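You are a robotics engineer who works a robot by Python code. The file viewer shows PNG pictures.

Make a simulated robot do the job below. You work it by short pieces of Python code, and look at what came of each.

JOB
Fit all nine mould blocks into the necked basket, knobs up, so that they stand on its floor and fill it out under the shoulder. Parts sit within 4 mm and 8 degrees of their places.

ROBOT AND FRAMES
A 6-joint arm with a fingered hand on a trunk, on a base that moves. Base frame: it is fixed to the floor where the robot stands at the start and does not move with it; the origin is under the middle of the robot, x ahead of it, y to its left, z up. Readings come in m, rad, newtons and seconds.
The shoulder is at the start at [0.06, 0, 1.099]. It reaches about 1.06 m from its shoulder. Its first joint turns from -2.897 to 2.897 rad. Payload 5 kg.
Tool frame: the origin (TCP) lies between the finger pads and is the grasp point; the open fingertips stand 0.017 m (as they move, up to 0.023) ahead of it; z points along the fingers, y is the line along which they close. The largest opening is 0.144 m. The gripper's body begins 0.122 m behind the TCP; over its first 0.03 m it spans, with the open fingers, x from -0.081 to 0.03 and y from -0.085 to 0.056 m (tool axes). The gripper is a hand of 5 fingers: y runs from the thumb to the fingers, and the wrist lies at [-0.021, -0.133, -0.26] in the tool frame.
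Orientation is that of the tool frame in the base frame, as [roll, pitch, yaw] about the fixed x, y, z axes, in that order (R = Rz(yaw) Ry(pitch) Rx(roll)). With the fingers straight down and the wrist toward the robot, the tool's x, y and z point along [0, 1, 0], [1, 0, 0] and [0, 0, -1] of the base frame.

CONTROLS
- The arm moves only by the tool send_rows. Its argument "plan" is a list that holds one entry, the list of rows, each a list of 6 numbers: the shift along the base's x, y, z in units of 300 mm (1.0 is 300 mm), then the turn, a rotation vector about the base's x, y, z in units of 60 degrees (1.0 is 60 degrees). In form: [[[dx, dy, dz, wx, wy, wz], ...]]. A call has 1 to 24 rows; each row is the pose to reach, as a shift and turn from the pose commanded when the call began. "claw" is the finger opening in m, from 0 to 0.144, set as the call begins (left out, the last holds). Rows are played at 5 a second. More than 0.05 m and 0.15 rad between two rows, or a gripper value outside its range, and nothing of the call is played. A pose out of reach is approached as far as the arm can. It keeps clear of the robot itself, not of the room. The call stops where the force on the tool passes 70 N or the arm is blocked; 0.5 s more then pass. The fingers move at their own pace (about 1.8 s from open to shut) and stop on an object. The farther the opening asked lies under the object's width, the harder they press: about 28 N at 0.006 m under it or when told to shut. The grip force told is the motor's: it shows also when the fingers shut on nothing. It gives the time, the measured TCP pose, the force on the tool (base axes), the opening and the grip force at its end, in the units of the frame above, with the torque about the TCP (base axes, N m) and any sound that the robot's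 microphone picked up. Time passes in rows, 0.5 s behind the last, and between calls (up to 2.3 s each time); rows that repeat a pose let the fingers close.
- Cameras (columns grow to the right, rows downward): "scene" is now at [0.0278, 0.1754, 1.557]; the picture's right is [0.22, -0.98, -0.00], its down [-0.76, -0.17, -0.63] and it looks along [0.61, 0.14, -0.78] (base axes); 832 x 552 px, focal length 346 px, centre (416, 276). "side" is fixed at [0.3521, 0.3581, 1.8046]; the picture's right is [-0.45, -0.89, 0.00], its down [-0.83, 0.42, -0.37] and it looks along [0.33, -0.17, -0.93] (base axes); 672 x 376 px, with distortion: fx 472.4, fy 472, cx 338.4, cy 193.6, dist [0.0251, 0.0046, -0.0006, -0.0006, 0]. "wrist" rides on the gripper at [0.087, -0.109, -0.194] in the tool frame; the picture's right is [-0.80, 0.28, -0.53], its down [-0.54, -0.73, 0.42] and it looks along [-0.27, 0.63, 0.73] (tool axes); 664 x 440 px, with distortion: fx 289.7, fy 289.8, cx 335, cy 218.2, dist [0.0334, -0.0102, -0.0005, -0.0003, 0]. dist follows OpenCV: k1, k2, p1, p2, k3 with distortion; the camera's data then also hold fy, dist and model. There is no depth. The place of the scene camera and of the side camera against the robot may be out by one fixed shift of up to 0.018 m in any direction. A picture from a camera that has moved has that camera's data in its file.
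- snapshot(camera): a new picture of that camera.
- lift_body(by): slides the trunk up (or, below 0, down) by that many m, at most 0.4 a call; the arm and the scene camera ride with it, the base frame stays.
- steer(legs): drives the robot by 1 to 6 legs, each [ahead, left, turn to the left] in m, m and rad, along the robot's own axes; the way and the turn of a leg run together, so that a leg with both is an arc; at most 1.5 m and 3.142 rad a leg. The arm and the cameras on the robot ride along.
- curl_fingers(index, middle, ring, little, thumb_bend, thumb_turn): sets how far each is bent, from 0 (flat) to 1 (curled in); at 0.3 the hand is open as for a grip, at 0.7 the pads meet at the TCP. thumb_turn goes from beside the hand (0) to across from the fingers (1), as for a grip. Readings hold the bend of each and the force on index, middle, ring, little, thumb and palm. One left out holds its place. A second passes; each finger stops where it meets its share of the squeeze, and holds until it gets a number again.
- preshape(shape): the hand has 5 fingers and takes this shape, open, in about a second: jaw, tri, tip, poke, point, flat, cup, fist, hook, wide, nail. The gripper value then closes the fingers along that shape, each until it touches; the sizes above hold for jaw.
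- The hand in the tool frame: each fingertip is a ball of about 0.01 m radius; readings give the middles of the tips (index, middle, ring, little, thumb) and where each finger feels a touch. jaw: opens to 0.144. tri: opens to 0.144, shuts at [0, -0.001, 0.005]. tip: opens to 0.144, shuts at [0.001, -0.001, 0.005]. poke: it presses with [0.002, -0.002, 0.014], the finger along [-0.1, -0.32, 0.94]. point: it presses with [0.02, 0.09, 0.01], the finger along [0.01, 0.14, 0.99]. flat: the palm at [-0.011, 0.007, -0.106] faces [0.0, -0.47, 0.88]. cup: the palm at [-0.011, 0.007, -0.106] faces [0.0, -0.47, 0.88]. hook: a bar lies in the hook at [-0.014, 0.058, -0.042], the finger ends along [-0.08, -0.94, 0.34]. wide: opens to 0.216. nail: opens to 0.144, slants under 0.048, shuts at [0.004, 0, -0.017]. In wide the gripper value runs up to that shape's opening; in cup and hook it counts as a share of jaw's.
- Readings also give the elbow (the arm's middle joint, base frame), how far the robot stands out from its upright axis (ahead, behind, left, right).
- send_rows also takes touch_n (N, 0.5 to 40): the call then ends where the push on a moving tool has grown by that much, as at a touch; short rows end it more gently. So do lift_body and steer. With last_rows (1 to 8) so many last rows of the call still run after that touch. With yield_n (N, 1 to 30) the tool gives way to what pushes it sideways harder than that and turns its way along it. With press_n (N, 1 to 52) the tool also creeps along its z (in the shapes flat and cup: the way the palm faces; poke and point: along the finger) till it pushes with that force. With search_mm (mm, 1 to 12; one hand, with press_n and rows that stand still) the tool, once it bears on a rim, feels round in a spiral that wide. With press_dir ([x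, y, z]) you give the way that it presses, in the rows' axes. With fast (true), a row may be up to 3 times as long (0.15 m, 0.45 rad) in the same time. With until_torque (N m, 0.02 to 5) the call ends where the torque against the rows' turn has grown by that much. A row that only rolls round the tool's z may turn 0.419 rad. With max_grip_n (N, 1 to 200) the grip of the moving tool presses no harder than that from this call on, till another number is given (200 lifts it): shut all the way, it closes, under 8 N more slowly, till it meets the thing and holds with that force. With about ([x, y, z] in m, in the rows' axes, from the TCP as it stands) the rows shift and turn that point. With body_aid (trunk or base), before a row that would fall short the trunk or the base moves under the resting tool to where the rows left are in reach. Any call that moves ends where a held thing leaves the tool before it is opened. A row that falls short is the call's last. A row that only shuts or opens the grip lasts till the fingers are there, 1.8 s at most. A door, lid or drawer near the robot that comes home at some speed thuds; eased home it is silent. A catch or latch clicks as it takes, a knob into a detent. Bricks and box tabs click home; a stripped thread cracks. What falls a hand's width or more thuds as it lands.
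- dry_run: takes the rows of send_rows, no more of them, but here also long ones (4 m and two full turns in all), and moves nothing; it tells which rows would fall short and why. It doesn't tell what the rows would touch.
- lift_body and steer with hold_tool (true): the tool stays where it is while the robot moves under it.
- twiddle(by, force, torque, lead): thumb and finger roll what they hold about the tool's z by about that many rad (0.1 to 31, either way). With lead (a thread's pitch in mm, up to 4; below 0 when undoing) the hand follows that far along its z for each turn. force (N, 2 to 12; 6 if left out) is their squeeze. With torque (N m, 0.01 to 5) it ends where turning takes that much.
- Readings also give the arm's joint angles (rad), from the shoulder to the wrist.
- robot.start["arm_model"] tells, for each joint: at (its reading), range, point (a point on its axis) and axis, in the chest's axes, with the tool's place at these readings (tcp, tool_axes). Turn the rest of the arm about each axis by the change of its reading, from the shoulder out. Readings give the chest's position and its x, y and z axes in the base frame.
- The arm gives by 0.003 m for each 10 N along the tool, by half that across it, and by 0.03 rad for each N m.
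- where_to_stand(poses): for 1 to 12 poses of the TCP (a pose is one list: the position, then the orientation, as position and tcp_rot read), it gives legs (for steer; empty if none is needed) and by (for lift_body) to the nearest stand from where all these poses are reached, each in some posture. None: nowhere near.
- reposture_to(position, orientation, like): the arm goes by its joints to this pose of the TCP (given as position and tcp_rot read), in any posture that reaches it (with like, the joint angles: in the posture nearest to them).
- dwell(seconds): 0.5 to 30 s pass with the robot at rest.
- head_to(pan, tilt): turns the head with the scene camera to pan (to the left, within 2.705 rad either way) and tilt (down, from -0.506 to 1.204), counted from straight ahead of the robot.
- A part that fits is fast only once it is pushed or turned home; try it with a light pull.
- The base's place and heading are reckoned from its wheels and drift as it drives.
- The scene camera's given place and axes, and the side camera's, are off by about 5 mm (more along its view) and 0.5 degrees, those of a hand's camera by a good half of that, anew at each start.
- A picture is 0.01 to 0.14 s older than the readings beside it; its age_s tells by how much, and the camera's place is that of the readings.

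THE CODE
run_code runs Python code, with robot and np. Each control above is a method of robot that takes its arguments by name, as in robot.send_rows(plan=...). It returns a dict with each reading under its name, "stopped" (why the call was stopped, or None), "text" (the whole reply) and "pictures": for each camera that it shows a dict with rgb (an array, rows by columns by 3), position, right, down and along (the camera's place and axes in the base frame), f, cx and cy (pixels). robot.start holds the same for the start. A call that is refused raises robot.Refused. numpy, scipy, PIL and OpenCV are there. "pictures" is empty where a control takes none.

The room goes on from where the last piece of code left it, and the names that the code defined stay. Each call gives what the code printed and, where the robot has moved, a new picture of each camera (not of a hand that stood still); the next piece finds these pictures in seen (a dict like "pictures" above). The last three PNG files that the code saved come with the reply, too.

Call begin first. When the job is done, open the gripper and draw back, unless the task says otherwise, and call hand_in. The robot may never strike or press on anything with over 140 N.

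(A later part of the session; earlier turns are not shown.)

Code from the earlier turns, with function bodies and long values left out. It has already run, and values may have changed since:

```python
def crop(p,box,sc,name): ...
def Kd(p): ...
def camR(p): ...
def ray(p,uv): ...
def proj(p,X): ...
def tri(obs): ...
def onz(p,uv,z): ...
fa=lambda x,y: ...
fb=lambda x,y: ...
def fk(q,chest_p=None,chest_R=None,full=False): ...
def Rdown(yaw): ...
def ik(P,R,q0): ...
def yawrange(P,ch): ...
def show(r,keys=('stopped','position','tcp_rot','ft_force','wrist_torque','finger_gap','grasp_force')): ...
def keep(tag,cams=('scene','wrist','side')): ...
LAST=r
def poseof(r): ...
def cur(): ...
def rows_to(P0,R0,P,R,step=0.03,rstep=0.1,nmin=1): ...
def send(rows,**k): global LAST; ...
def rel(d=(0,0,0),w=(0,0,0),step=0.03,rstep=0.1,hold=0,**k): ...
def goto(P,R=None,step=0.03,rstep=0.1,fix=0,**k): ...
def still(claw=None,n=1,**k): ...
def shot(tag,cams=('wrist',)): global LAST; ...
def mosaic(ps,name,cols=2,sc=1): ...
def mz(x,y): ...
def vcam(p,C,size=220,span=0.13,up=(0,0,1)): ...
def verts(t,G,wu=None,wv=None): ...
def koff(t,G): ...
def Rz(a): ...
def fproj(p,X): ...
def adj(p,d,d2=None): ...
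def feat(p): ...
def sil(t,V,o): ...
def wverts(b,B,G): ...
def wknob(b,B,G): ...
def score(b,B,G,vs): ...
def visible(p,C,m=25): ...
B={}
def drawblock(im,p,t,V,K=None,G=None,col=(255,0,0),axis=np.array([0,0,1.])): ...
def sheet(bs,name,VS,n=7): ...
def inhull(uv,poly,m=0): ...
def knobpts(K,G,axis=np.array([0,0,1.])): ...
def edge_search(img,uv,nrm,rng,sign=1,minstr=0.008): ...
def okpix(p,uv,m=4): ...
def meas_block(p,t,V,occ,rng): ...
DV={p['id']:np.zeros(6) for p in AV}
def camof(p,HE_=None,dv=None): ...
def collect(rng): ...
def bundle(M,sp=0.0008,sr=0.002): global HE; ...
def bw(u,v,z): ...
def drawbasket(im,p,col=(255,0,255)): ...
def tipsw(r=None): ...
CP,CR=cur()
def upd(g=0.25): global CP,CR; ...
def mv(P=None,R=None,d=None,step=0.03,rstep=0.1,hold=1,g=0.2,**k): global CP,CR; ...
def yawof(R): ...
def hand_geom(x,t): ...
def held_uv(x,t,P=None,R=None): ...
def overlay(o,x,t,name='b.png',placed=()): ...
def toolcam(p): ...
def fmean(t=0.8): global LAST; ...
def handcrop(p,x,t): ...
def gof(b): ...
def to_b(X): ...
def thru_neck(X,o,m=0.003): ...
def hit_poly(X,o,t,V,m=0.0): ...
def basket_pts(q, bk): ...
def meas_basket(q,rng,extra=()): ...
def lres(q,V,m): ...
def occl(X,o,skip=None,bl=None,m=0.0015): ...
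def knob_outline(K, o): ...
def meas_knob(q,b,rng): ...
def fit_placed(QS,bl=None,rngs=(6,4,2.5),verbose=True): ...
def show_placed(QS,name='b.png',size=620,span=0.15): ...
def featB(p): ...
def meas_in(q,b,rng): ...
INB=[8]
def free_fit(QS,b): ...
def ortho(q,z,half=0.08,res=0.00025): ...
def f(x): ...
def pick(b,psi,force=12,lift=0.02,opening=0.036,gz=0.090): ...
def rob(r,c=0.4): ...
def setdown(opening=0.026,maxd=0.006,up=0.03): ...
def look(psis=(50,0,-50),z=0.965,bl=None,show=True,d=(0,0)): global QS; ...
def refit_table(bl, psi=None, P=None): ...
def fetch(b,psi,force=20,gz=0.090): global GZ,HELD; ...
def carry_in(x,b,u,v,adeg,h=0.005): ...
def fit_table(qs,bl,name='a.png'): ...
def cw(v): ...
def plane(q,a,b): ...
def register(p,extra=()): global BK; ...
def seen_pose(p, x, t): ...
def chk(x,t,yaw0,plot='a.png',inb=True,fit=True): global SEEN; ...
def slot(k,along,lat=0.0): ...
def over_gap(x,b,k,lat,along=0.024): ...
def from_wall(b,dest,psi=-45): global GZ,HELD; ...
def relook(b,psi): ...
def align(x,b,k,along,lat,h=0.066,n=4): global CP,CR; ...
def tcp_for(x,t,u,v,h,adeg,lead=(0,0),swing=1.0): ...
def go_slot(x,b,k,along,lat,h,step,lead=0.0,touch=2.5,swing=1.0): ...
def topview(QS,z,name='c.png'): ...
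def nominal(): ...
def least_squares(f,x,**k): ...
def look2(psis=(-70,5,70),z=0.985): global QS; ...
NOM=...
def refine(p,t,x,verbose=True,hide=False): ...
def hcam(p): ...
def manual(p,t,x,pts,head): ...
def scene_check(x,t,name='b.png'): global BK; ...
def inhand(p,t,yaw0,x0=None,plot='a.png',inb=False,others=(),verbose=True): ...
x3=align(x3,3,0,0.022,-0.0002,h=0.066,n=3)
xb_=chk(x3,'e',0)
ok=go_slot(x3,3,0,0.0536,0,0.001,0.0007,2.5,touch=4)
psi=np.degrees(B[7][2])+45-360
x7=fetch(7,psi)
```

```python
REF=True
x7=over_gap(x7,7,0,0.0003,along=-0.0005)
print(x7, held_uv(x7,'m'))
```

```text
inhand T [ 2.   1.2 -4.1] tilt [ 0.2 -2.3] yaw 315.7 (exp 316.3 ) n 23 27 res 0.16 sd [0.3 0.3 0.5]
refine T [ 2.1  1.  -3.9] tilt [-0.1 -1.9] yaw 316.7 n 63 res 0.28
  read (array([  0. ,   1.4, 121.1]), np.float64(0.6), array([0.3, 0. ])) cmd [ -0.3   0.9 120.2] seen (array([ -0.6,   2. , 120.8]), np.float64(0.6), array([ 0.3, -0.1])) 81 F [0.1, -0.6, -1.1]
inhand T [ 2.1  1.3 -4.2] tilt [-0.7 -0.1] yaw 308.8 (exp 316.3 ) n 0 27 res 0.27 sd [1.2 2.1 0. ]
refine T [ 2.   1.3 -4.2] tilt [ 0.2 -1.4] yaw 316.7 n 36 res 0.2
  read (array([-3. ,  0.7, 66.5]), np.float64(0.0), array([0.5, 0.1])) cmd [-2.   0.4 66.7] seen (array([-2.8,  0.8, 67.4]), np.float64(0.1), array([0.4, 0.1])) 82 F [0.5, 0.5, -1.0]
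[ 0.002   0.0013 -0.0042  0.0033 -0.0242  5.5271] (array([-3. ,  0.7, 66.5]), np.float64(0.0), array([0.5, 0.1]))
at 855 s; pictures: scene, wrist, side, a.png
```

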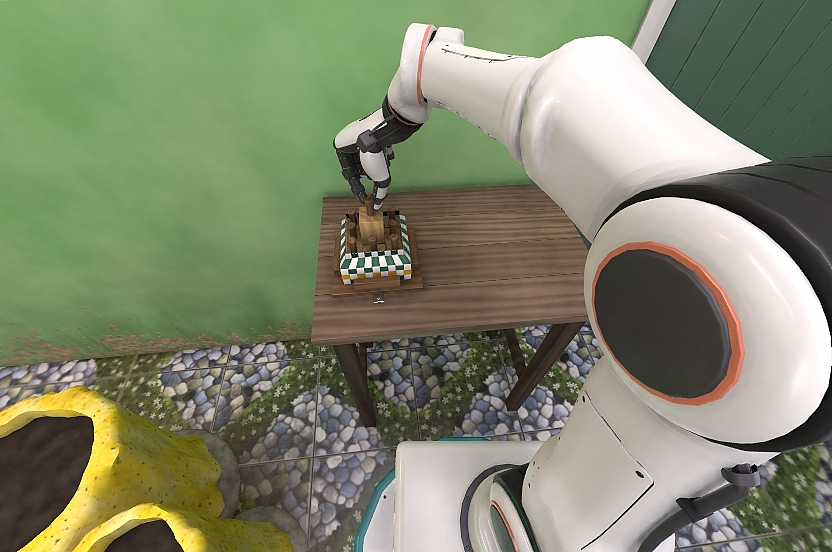

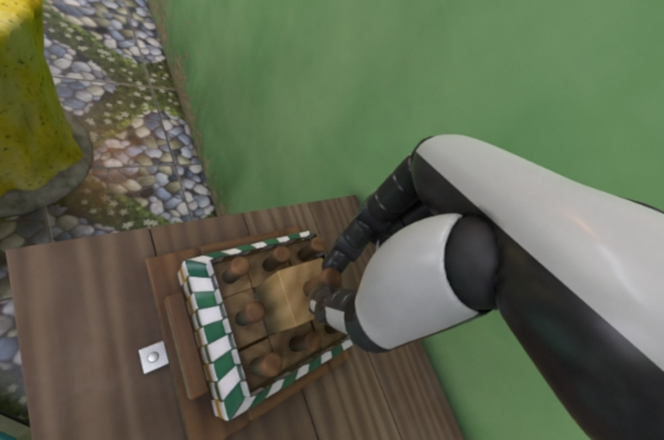

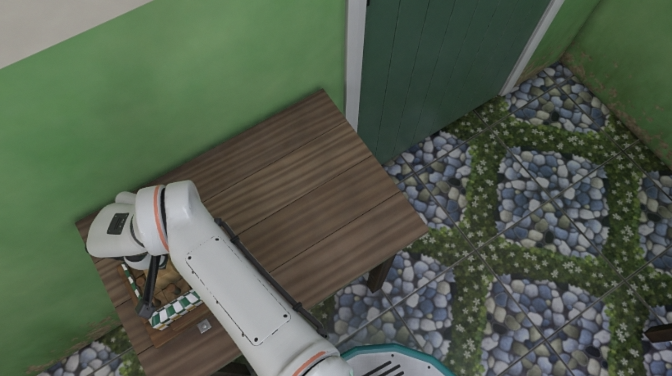

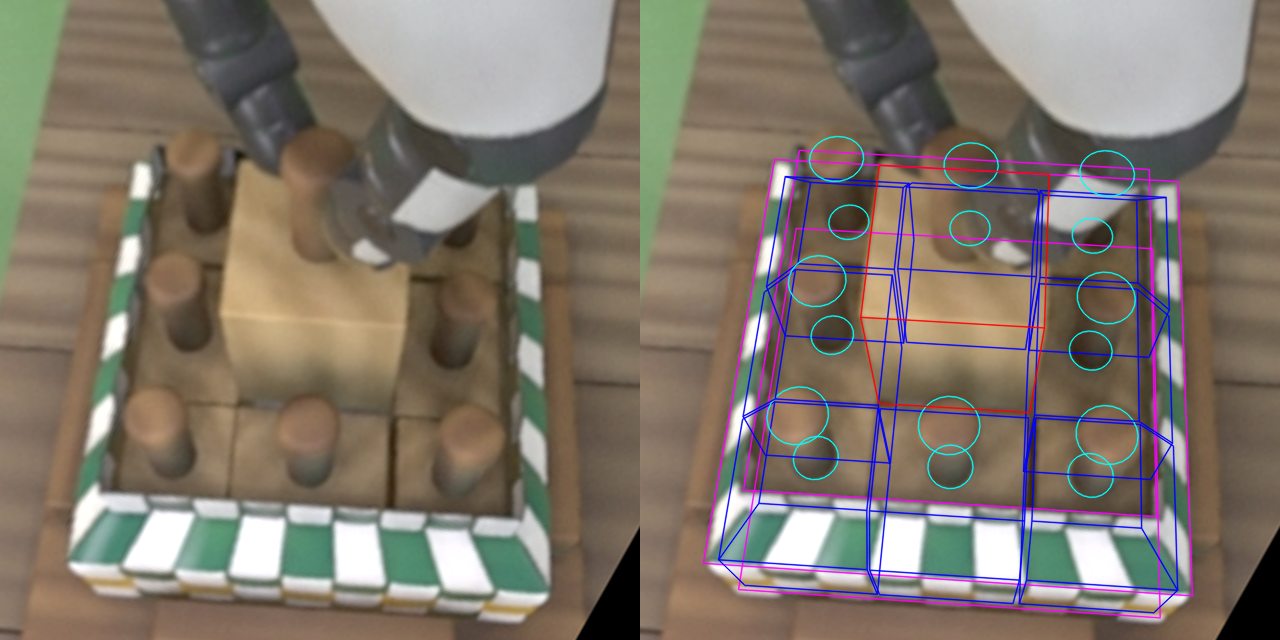

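```python
x7=align(x7,7,0,-0.0005,0.0003,h=0.066)
scene_check(x7,'m')
```

```text
inhand T [ 2.   1.2 -4.1] tilt [-0.4 -2.5] yaw 316.3 (exp 316.7 ) n 11 27 res 0.2 sd [0.3 0.4 0.5]
refine T [ 2.1  1.2 -4. ] tilt [-0.5 -2.2] yaw 317.1 n 52 res 0.31
  read (array([ 1.8, -0.6, 66.1]), np.float64(0.5), array([-0.5,  0.1])) cmd [ 1.5  0.  66.1] seen (array([ 0.1,  0.5, 66.9]), np.float64(0.5), array([-0.6,  0.1])) 83 F [0.6, 0.9, -0.5]
   err [1.6 0. ] 0.4 [-0.8 -0.1]
inhand T [ 2.1  1.3 -4.1] tilt [-0.9 -2.4] yaw 316.7 (exp 317.1 ) n 4 28 res 0.24 sd [0.6 0.4 1.3]
refine T [ 2.2  1.3 -4. ] tilt [-0.2 -2.4] yaw 318.2 n 42 res 0.24
  read (array([-0.3,  1.9, 65.5]), np.float64(1.1), array([-0.5, -0.2])) cmd [-0.6  1.3 65.8] seen (array([-0.9,  2.2, 66.6]), np.float64(1.1), array([-0.6, -0.3])) 82 F [0.1, 0.2, -0.8]
   err [-0.4  1.2] 1.1 [-0.3 -0.1]
inhand T [ 1.9  1.2 -4.1] tilt [-0.6 -2.7] yaw 317.3 (exp 318.2 ) n 9 26 res 0.22 sd [0.4 0.4 0.5]
refine T [ 2.   1.2 -4.1] tilt [ 0.2 -1.6] yaw 316.9 n 46 res 0.21
  read (array([-0.3, -1.1, 65.3]), np.float64(-1.2), array([0.4, 0.7])) cmd [-1.5 -0.5 65.7] seen (array([-1.9, -0.8, 66.6]), np.float64(-1.3), array([0.5, 0.6])) 81 F [-0.1, 0.2, -1.4]
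   err [-1.3 -0.8] -1.3 [0.6 0.4]
inhand T [ 2.1  1.2 -4. ] tilt [-0.2 -2.6] yaw 316.6 (exp 316.9 ) n 10 26 res 0.23 sd [0.4 0.4 0.6]
refine T [ 2.2  1.1 -3.9] tilt [-0.1 -1.9] yaw 317.4 n 52 res 0.3
  read (array([ 0.1,  0.4, 66.6]), np.float64(0.3), array([-0.1, -0.1])) cmd [ 0.2  0.4 66.3] seen (array([-0.9, -0.1, 66.8]), np.float64(0.2), array([-0. , -0.2])) 82 F [0.6, 0.9, -1.3]
   err [ 0.3 -0.1] 0.5 [-0.1 -0.1]
32 [-0.2992 -0.0337 -0.0933  0.133  -0.9383 -0.0211]
at 861 s; pictures: scene, wrist, side, a.png, b.png
```

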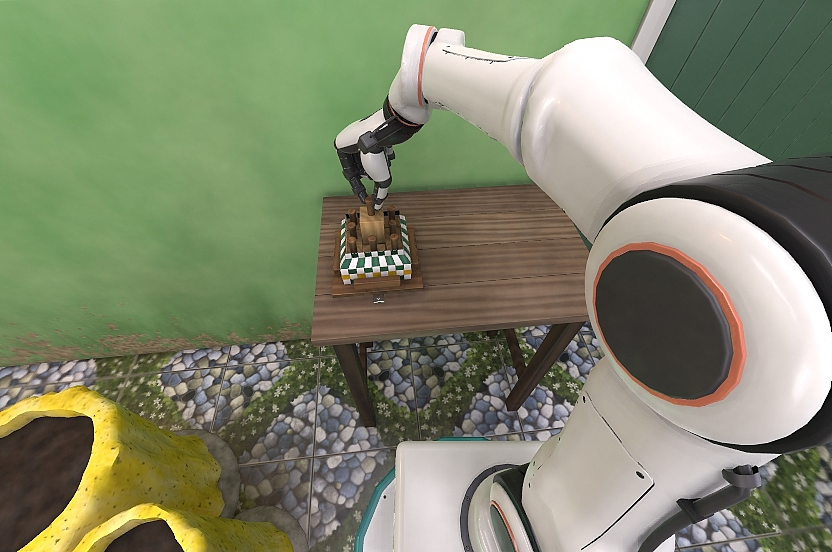

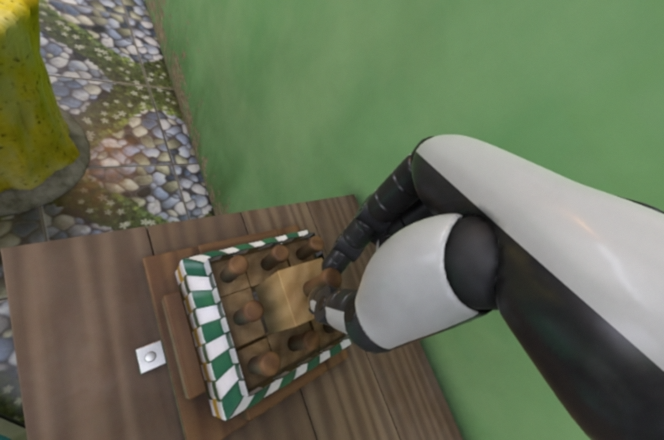

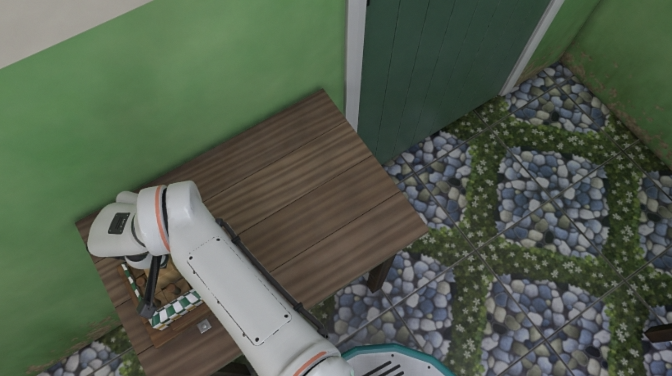

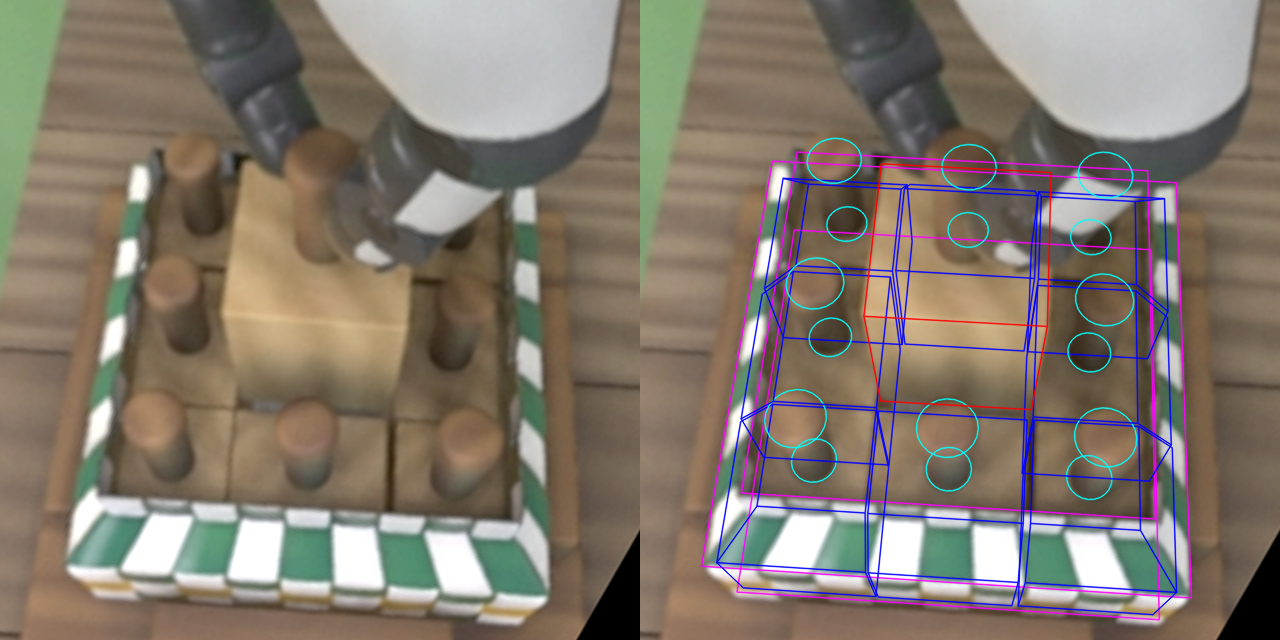

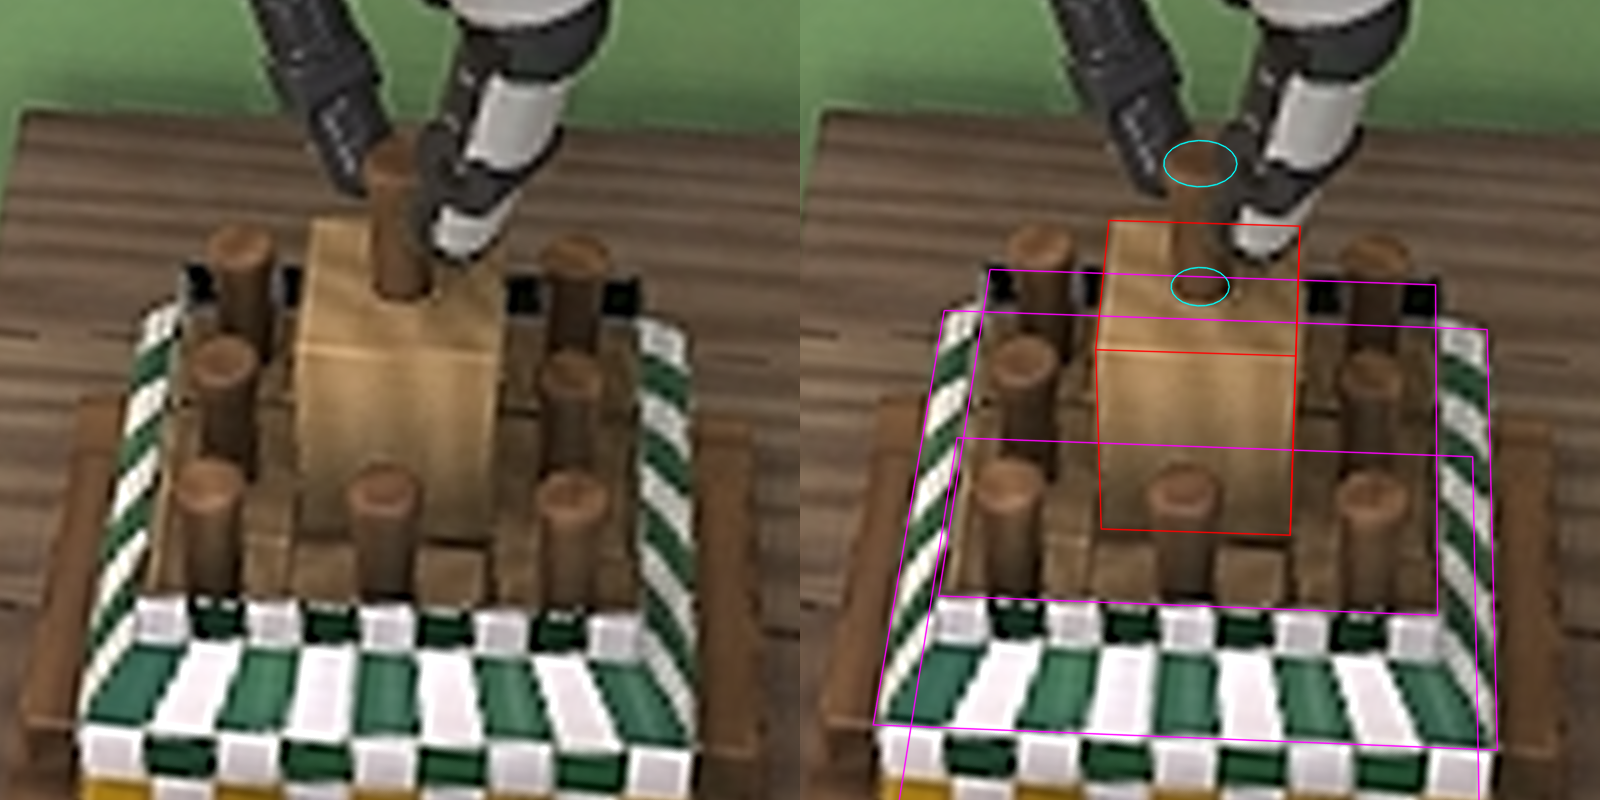

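```python
ok=go_slot(x7,7,0,-0.0005,0.0003,0.050,0.0015)
print(ok, LAST['stopped'] if isinstance(LAST,dict) else None)
x7b=chk(x7,'m',np.degrees(x7[5]),'a.png')
```

```text
at (array([ 1.8, -1. , 50.6]), np.float64(0.3), array([-0.3,  0.1])) [0.1, 0.3, -0.7]
True None
inhand T [ 2.   1.3 -4.2] tilt [ 0.7 -0.4] yaw 317.4 (exp 317.4 ) n 0 25 res 0.36 sd [1.4 2.2 0. ]
refine T [ 1.9  1.2 -4.1] tilt [ 2.1 -0.8] yaw 316.3 n 53 res 0.17
  read (array([-1.9,  0. , 50.5]), np.float64(-0.8), array([ 1.8, -0.7])) cmd [-3.9  1.2 50. ] seen (array([-2.2,  0.9, 50.7]), np.float64(-0.9), array([ 1.9, -0.8])) 83 F [0.4, 1.0, -0.4]
at 864 s; pictures: scene, wrist, side, a.png
```

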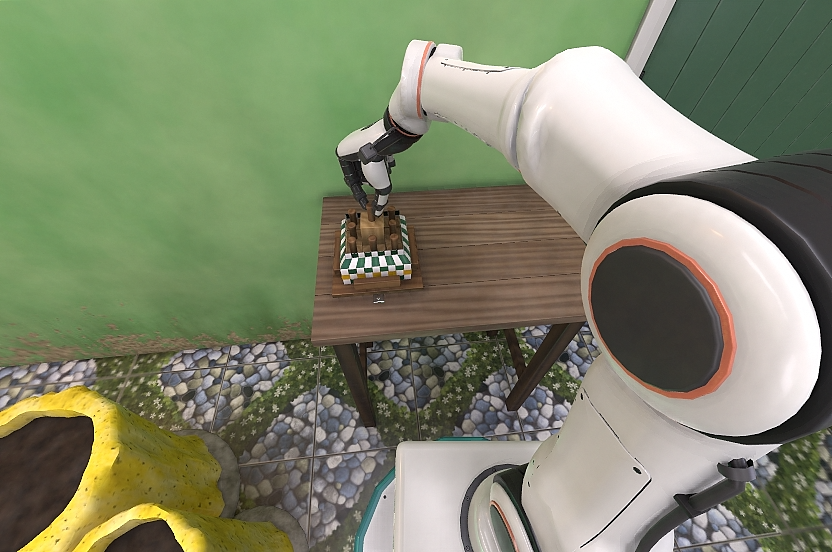

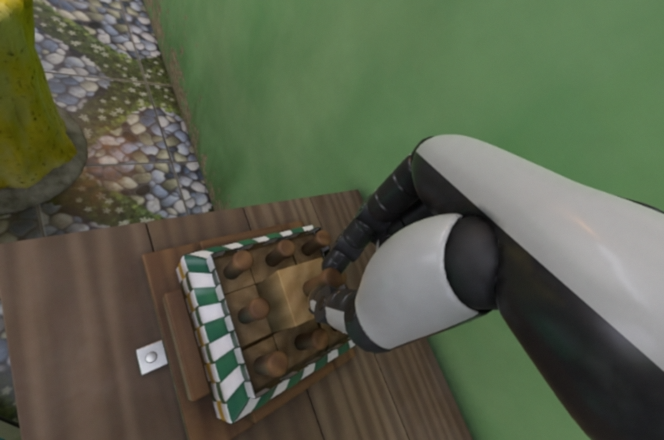

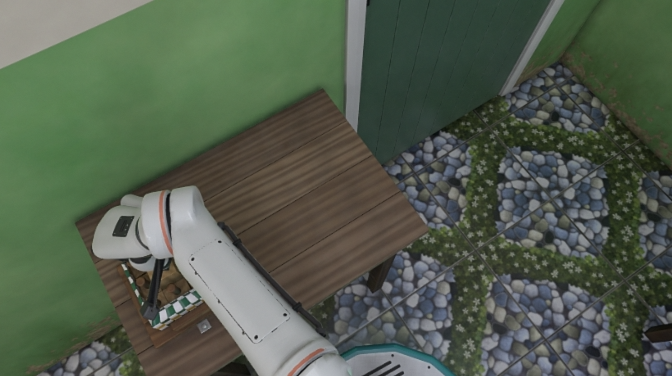

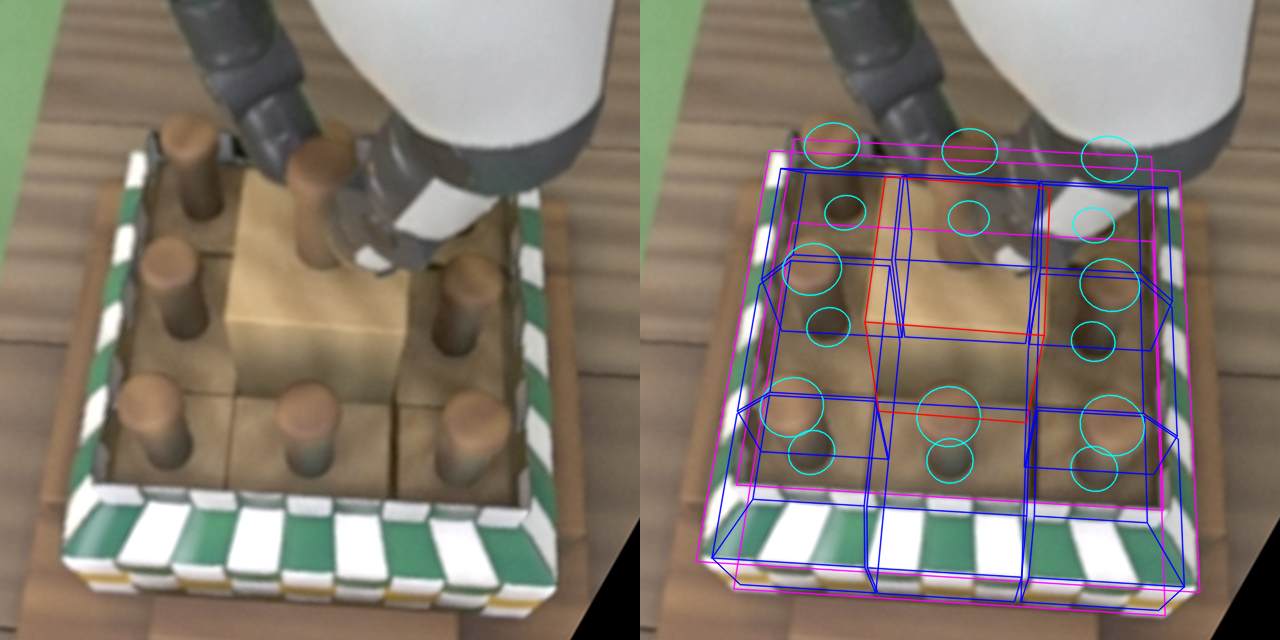

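```python
r=mv(d=(0,0,-0.032),step=0.003,touch_n=3)
print(r['stopped'],r['position'],r['ft_force'])
x7b=chk(x7,'m',np.degrees(x7[5]),'a.png')
scene_check(x7b,'m')
```

```text
None [0.6969, 0.569, 0.9339] [-0.6, 1.2, -0.9]
inhand T [ 2.1  1.1 -4. ] tilt [1.8 2.3] yaw 317.4 (exp 317.4 ) n 0 27 res 0.35 sd [1.8 2.6 0. ]
refine T [ 2.1  1.1 -4. ] tilt [ 0.5 -1.1] yaw 315.5 n 37 res 0.1
  read (array([-1.1, -1. , 19.1]), np.float64(-1.6), array([0.5, 0.3])) cmd [-1.6 -0.4 18.2] seen (array([-1.6, -0. , 19.5]), np.float64(-1.7), array([0.7, 0.2])) 84 F [0.0, 0.1, -1.2]
32 [-0.302  -0.0292 -0.0881  0.117  -0.9517 -0.0331]
at 867 s; pictures: scene, wrist, side, a.png, b.png
```

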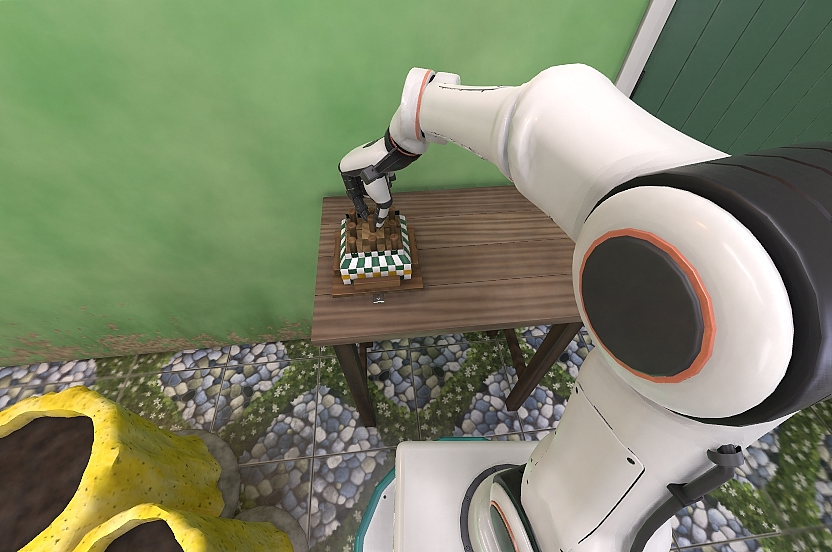

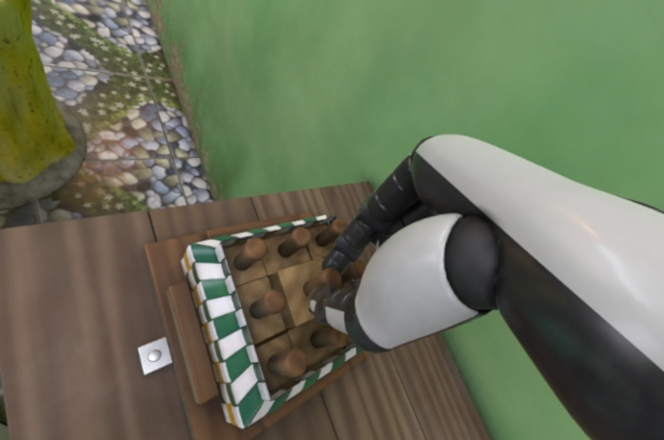

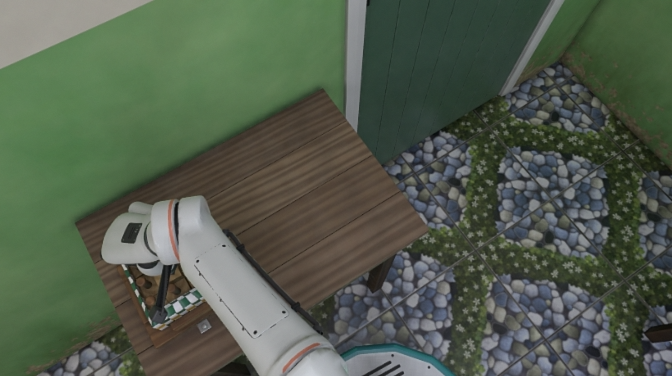

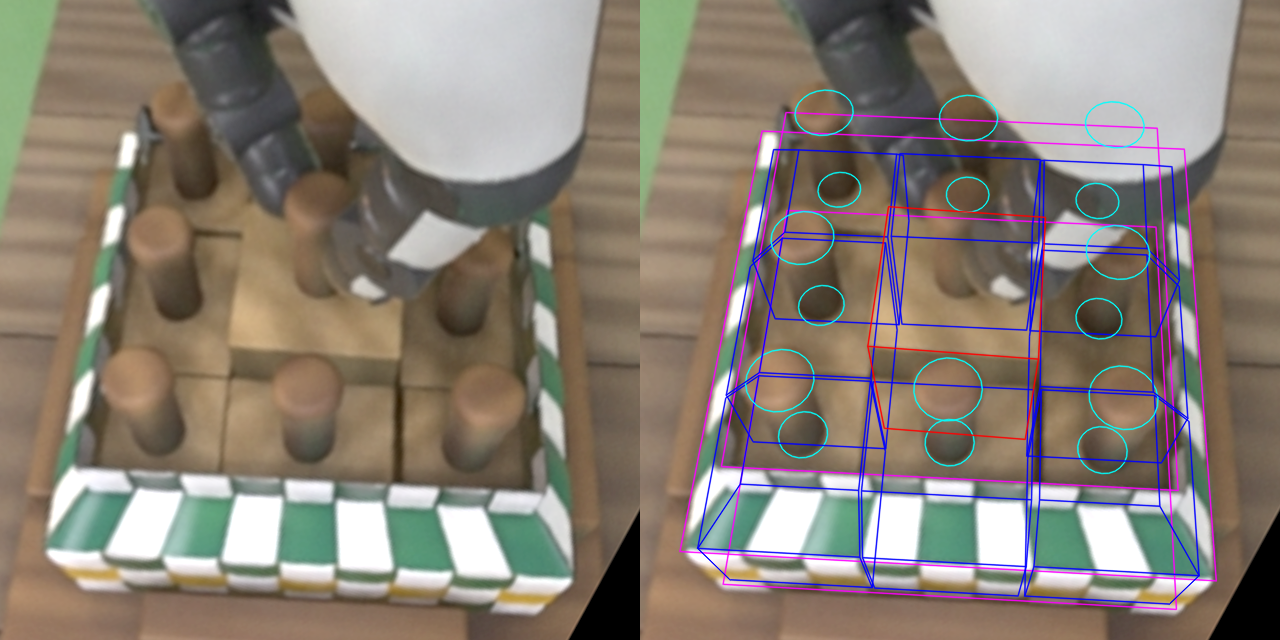

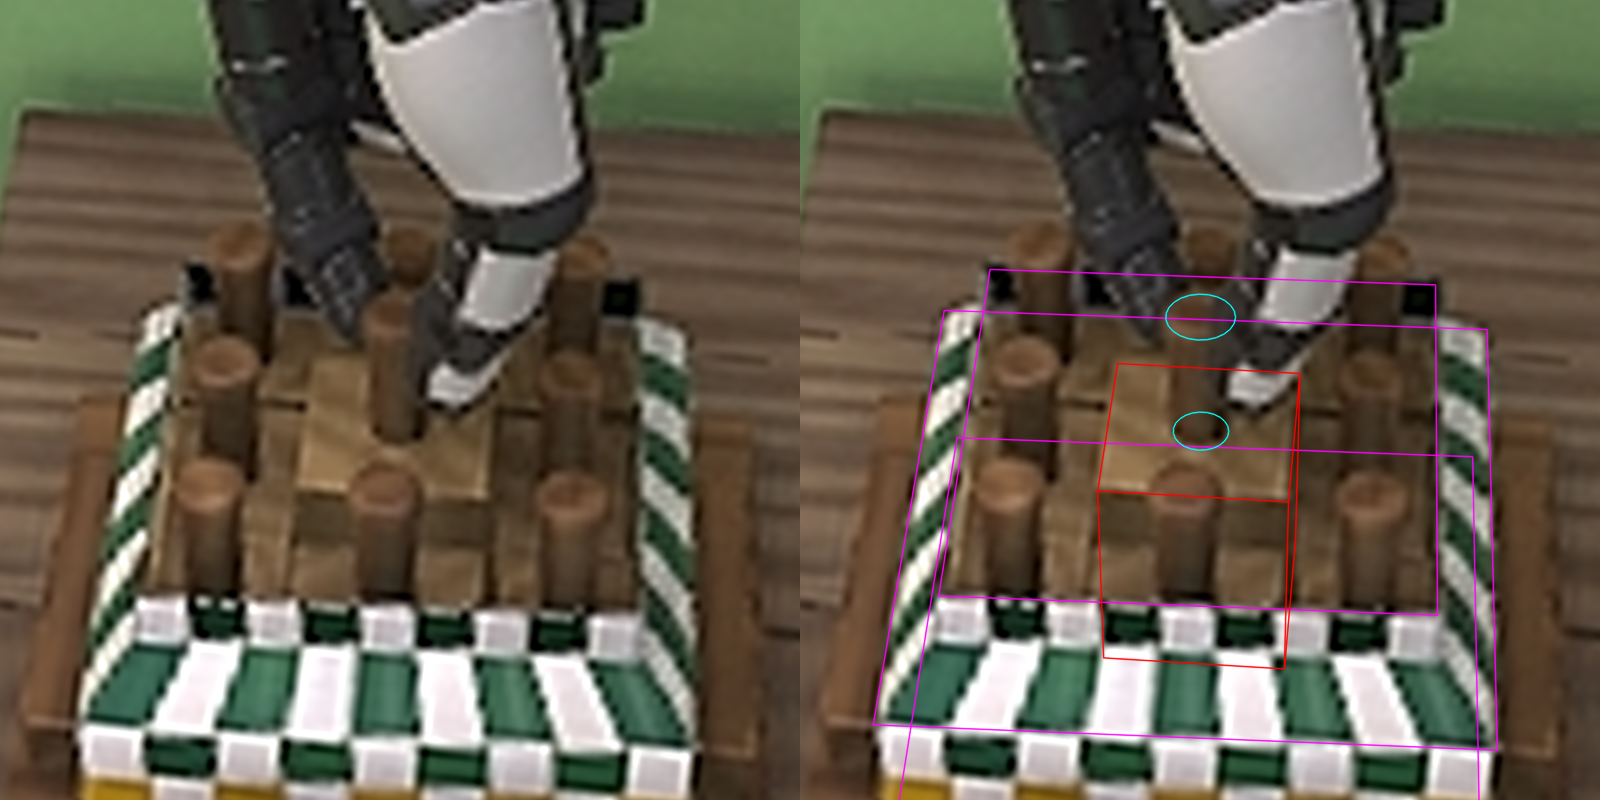

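```python
r=mv(d=(0.0005,0.0005,-0.015),step=0.002,touch_n=3)
print(r['stopped'],r['position'],r['ft_force'])
if not r['stopped']:
    r=mv(d=(0,0,-0.007),step=0.0007,touch_n=2.5)
    print(r['stopped'],r['position'],r['ft_force'],r['finger forces'])
x7b=chk(x7,'m',np.degrees(x7[5]),'a.png')
```

```text
None [0.6975, 0.5699, 0.9178] [0.5, 0.3, -1.5]
STOP stopped in row 8: the force on the tool changed by as much as was asked; the commanded pose now lies on the row's line, as far along as the tool got
stopped in row 8: the force on the tool changed by as much as was asked; the commanded pose now lies on the row's line, as far along as the tool got [0.6979, 0.5695, 0.9154] [1.0, -0.2, -0.8] [18.4, 0.1, 0.0, 0.0, 17.9, 0.0]
inhand T [ 1.8  1.6 -4.5] tilt [10.6 15.3] yaw 317.4 (exp 317.4 ) n 0 24 res 0.3 sd [10.4 13.5  0. ]
refine T [ 1.8  1.6 -4.6] tilt [3.  2.1] yaw 316.6 n 33 res 0.16
  read (array([-7.1, -1. ,  0. ]), np.float64(-0.7), array([4.5, 0.6])) cmd [-7.1 -0.8  0.1] seen (array([-7.4, -0.3,  1. ]), np.float64(-0.7), array([4.6, 0.4])) 86 F [0.8, 0.2, -0.2]
at 872 s; pictures: scene, wrist, side, a.png
```

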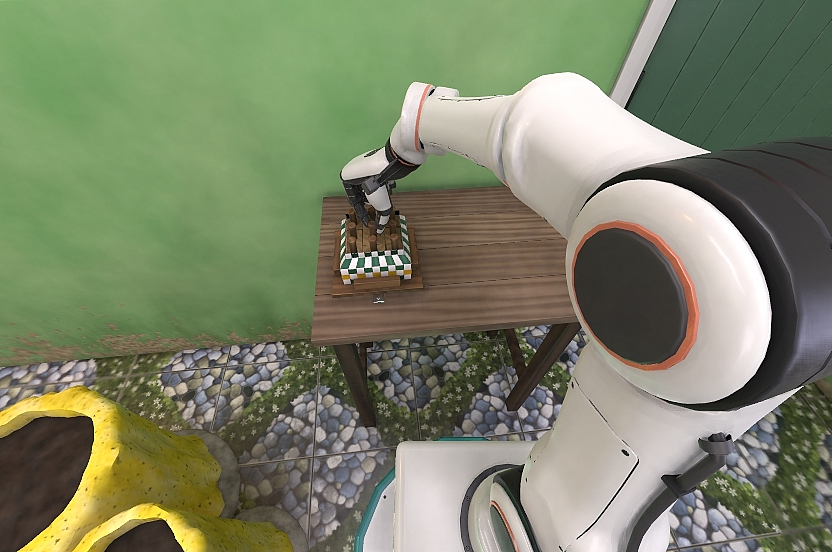

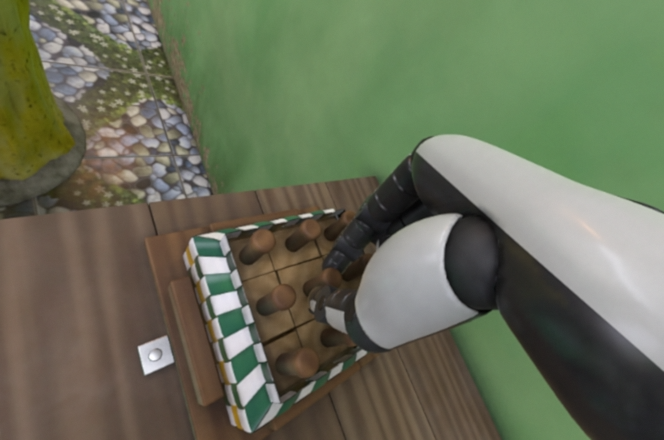

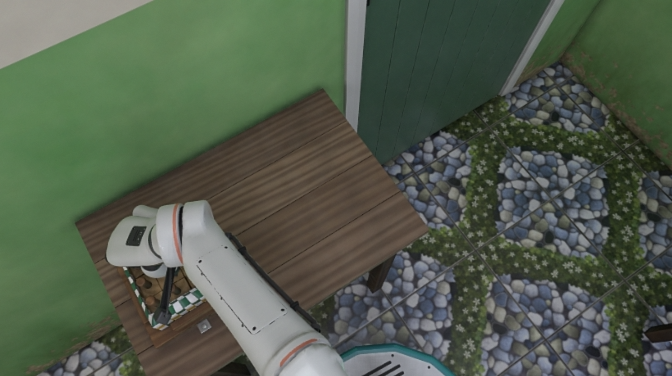

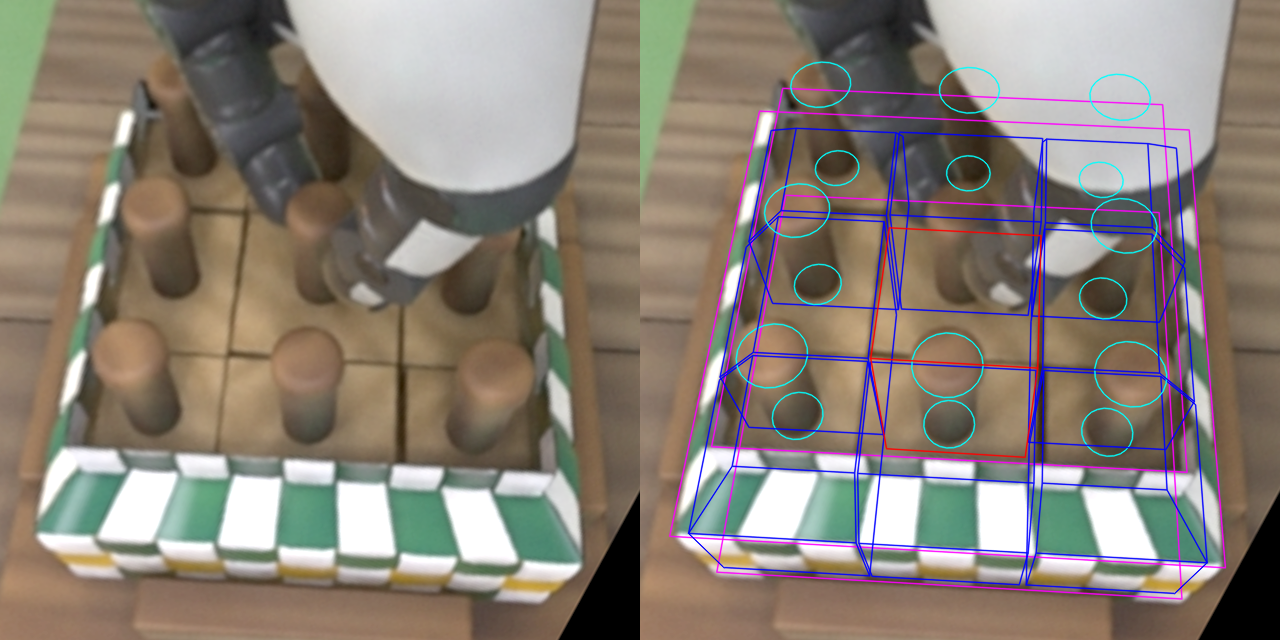

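```python
r=still(0.026,5);print('open',r['finger_gap'],r['ft_force'],r['finger forces'])
r=mv(d=(0,0,0.035),step=0.004,touch_n=3);print(r['stopped'],r['position'],r['ft_force'],r['finger forces'])
INB.append(7); NOM[7]=(-0.5,0.3,0); nominal(); HELD=None
```

```text
open 0.0281 [0.3, 1.2, -0.2] [0.0, 0.1, 0.1, 0.0, 0.1, 0.1]
None [0.6963, 0.5691, 0.9499] [0.7, 0.0, 0.1] [0.0, 0.1, 0.0, 0.0, 0.0, 0.1]
at 876 s; pictures: scene, wrist, side
```

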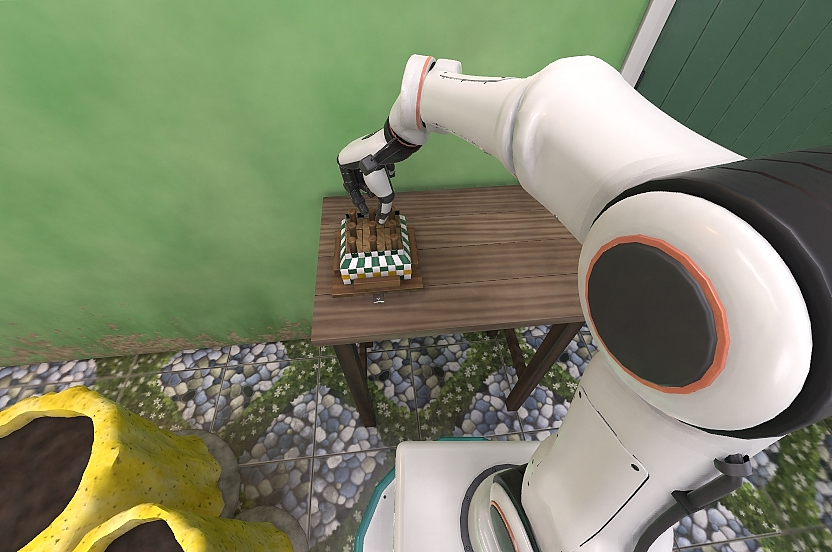

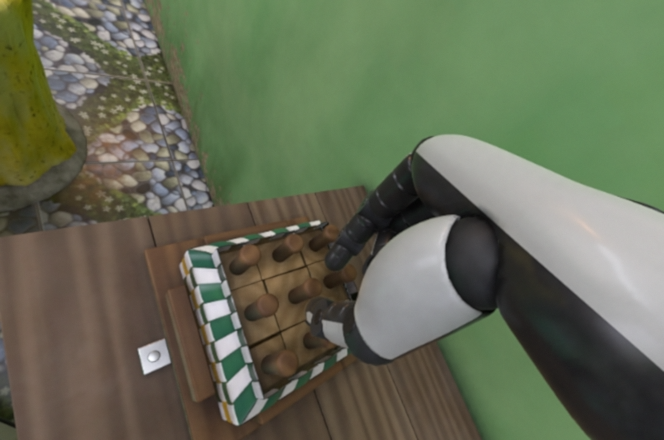

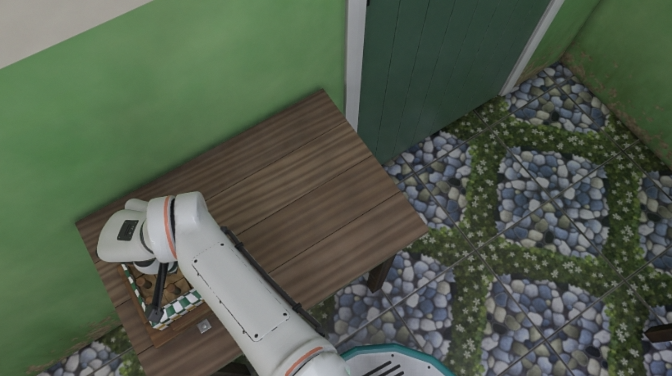

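```python
look2((70,5,-70))
```

```text
at 886 s; pictures: scene, wrist, side, c.png
```

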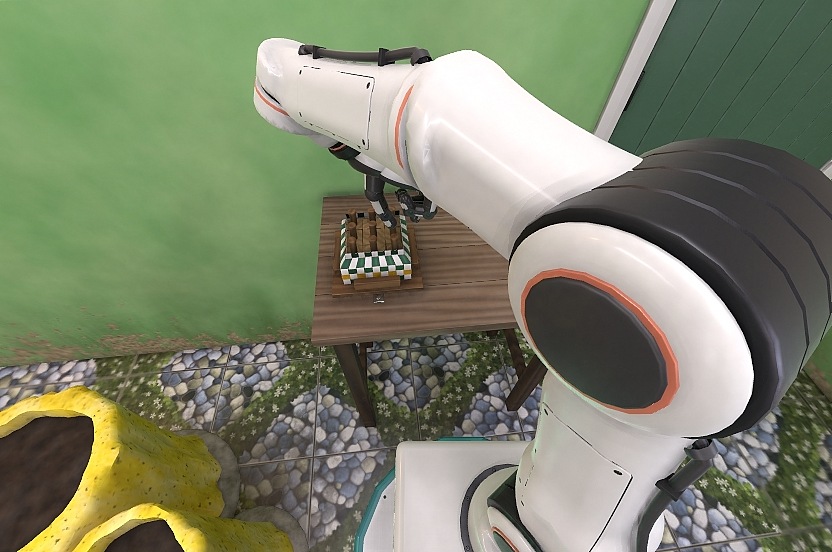

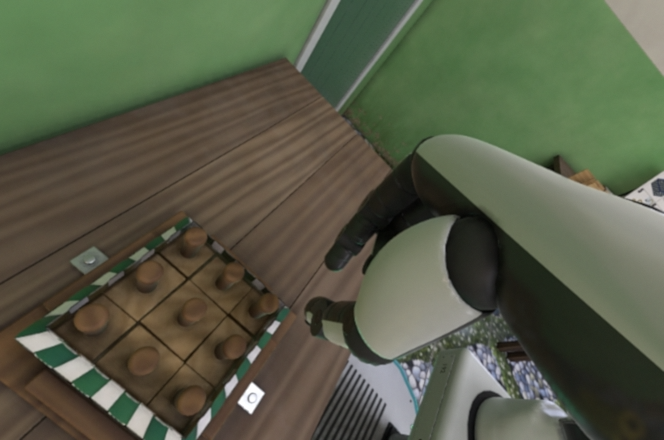

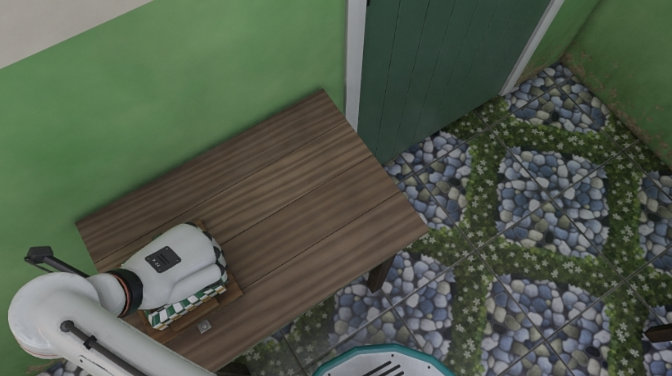

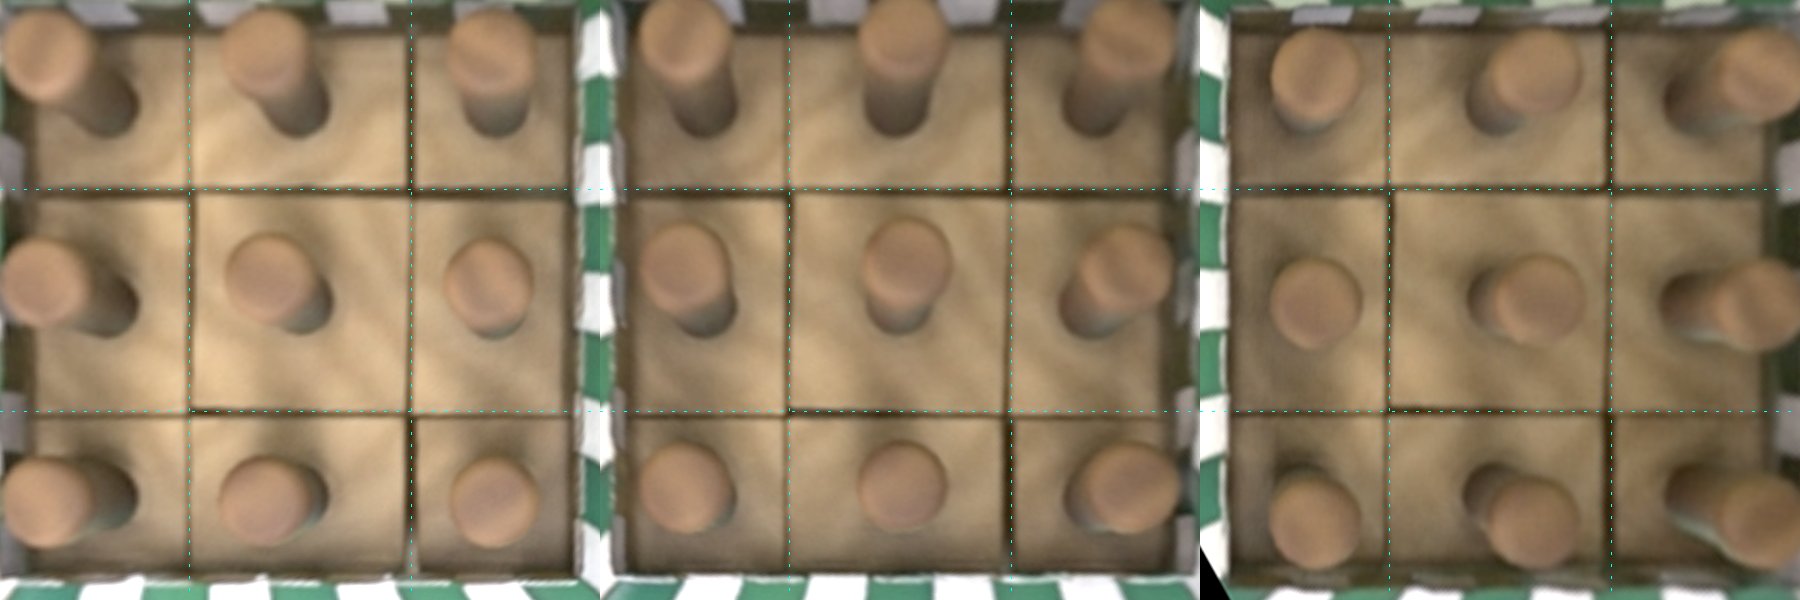

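```python
r=mv((CP[0],CP[1],1.04),touch_n=5);print(r['stopped'])
r=mv((0.62,0.33,1.06),0);print(r['stopped'],r['position'])
r=still(0.12,8);print(r['position'],r['finger_gap'],r['ft_force'])
r=robot.dwell(seconds=3)
S=shot('end',('scene','side'))
q=camof(S['scene'],None,DV[3]);v=vcam(q,bw(0,0,0.88),800,0.24);im=v['rgb'].copy();im0=im.copy();drawbasket(im,v)
from PIL import Image
sd=Image.fromarray(S['side']['rgb'][200:360,80:240]).resize((800,800),Image.BICUBIC)
mosaic([im,np.array(sd)],'b.png')
```

```text
None
None [0.6196, 0.3317, 1.061]
[0.6196, 0.3314, 1.0609] 0.1199 [-0.2, 0.1, -0.3]
at 899 s; pictures: scene, wrist, side, b.png
```

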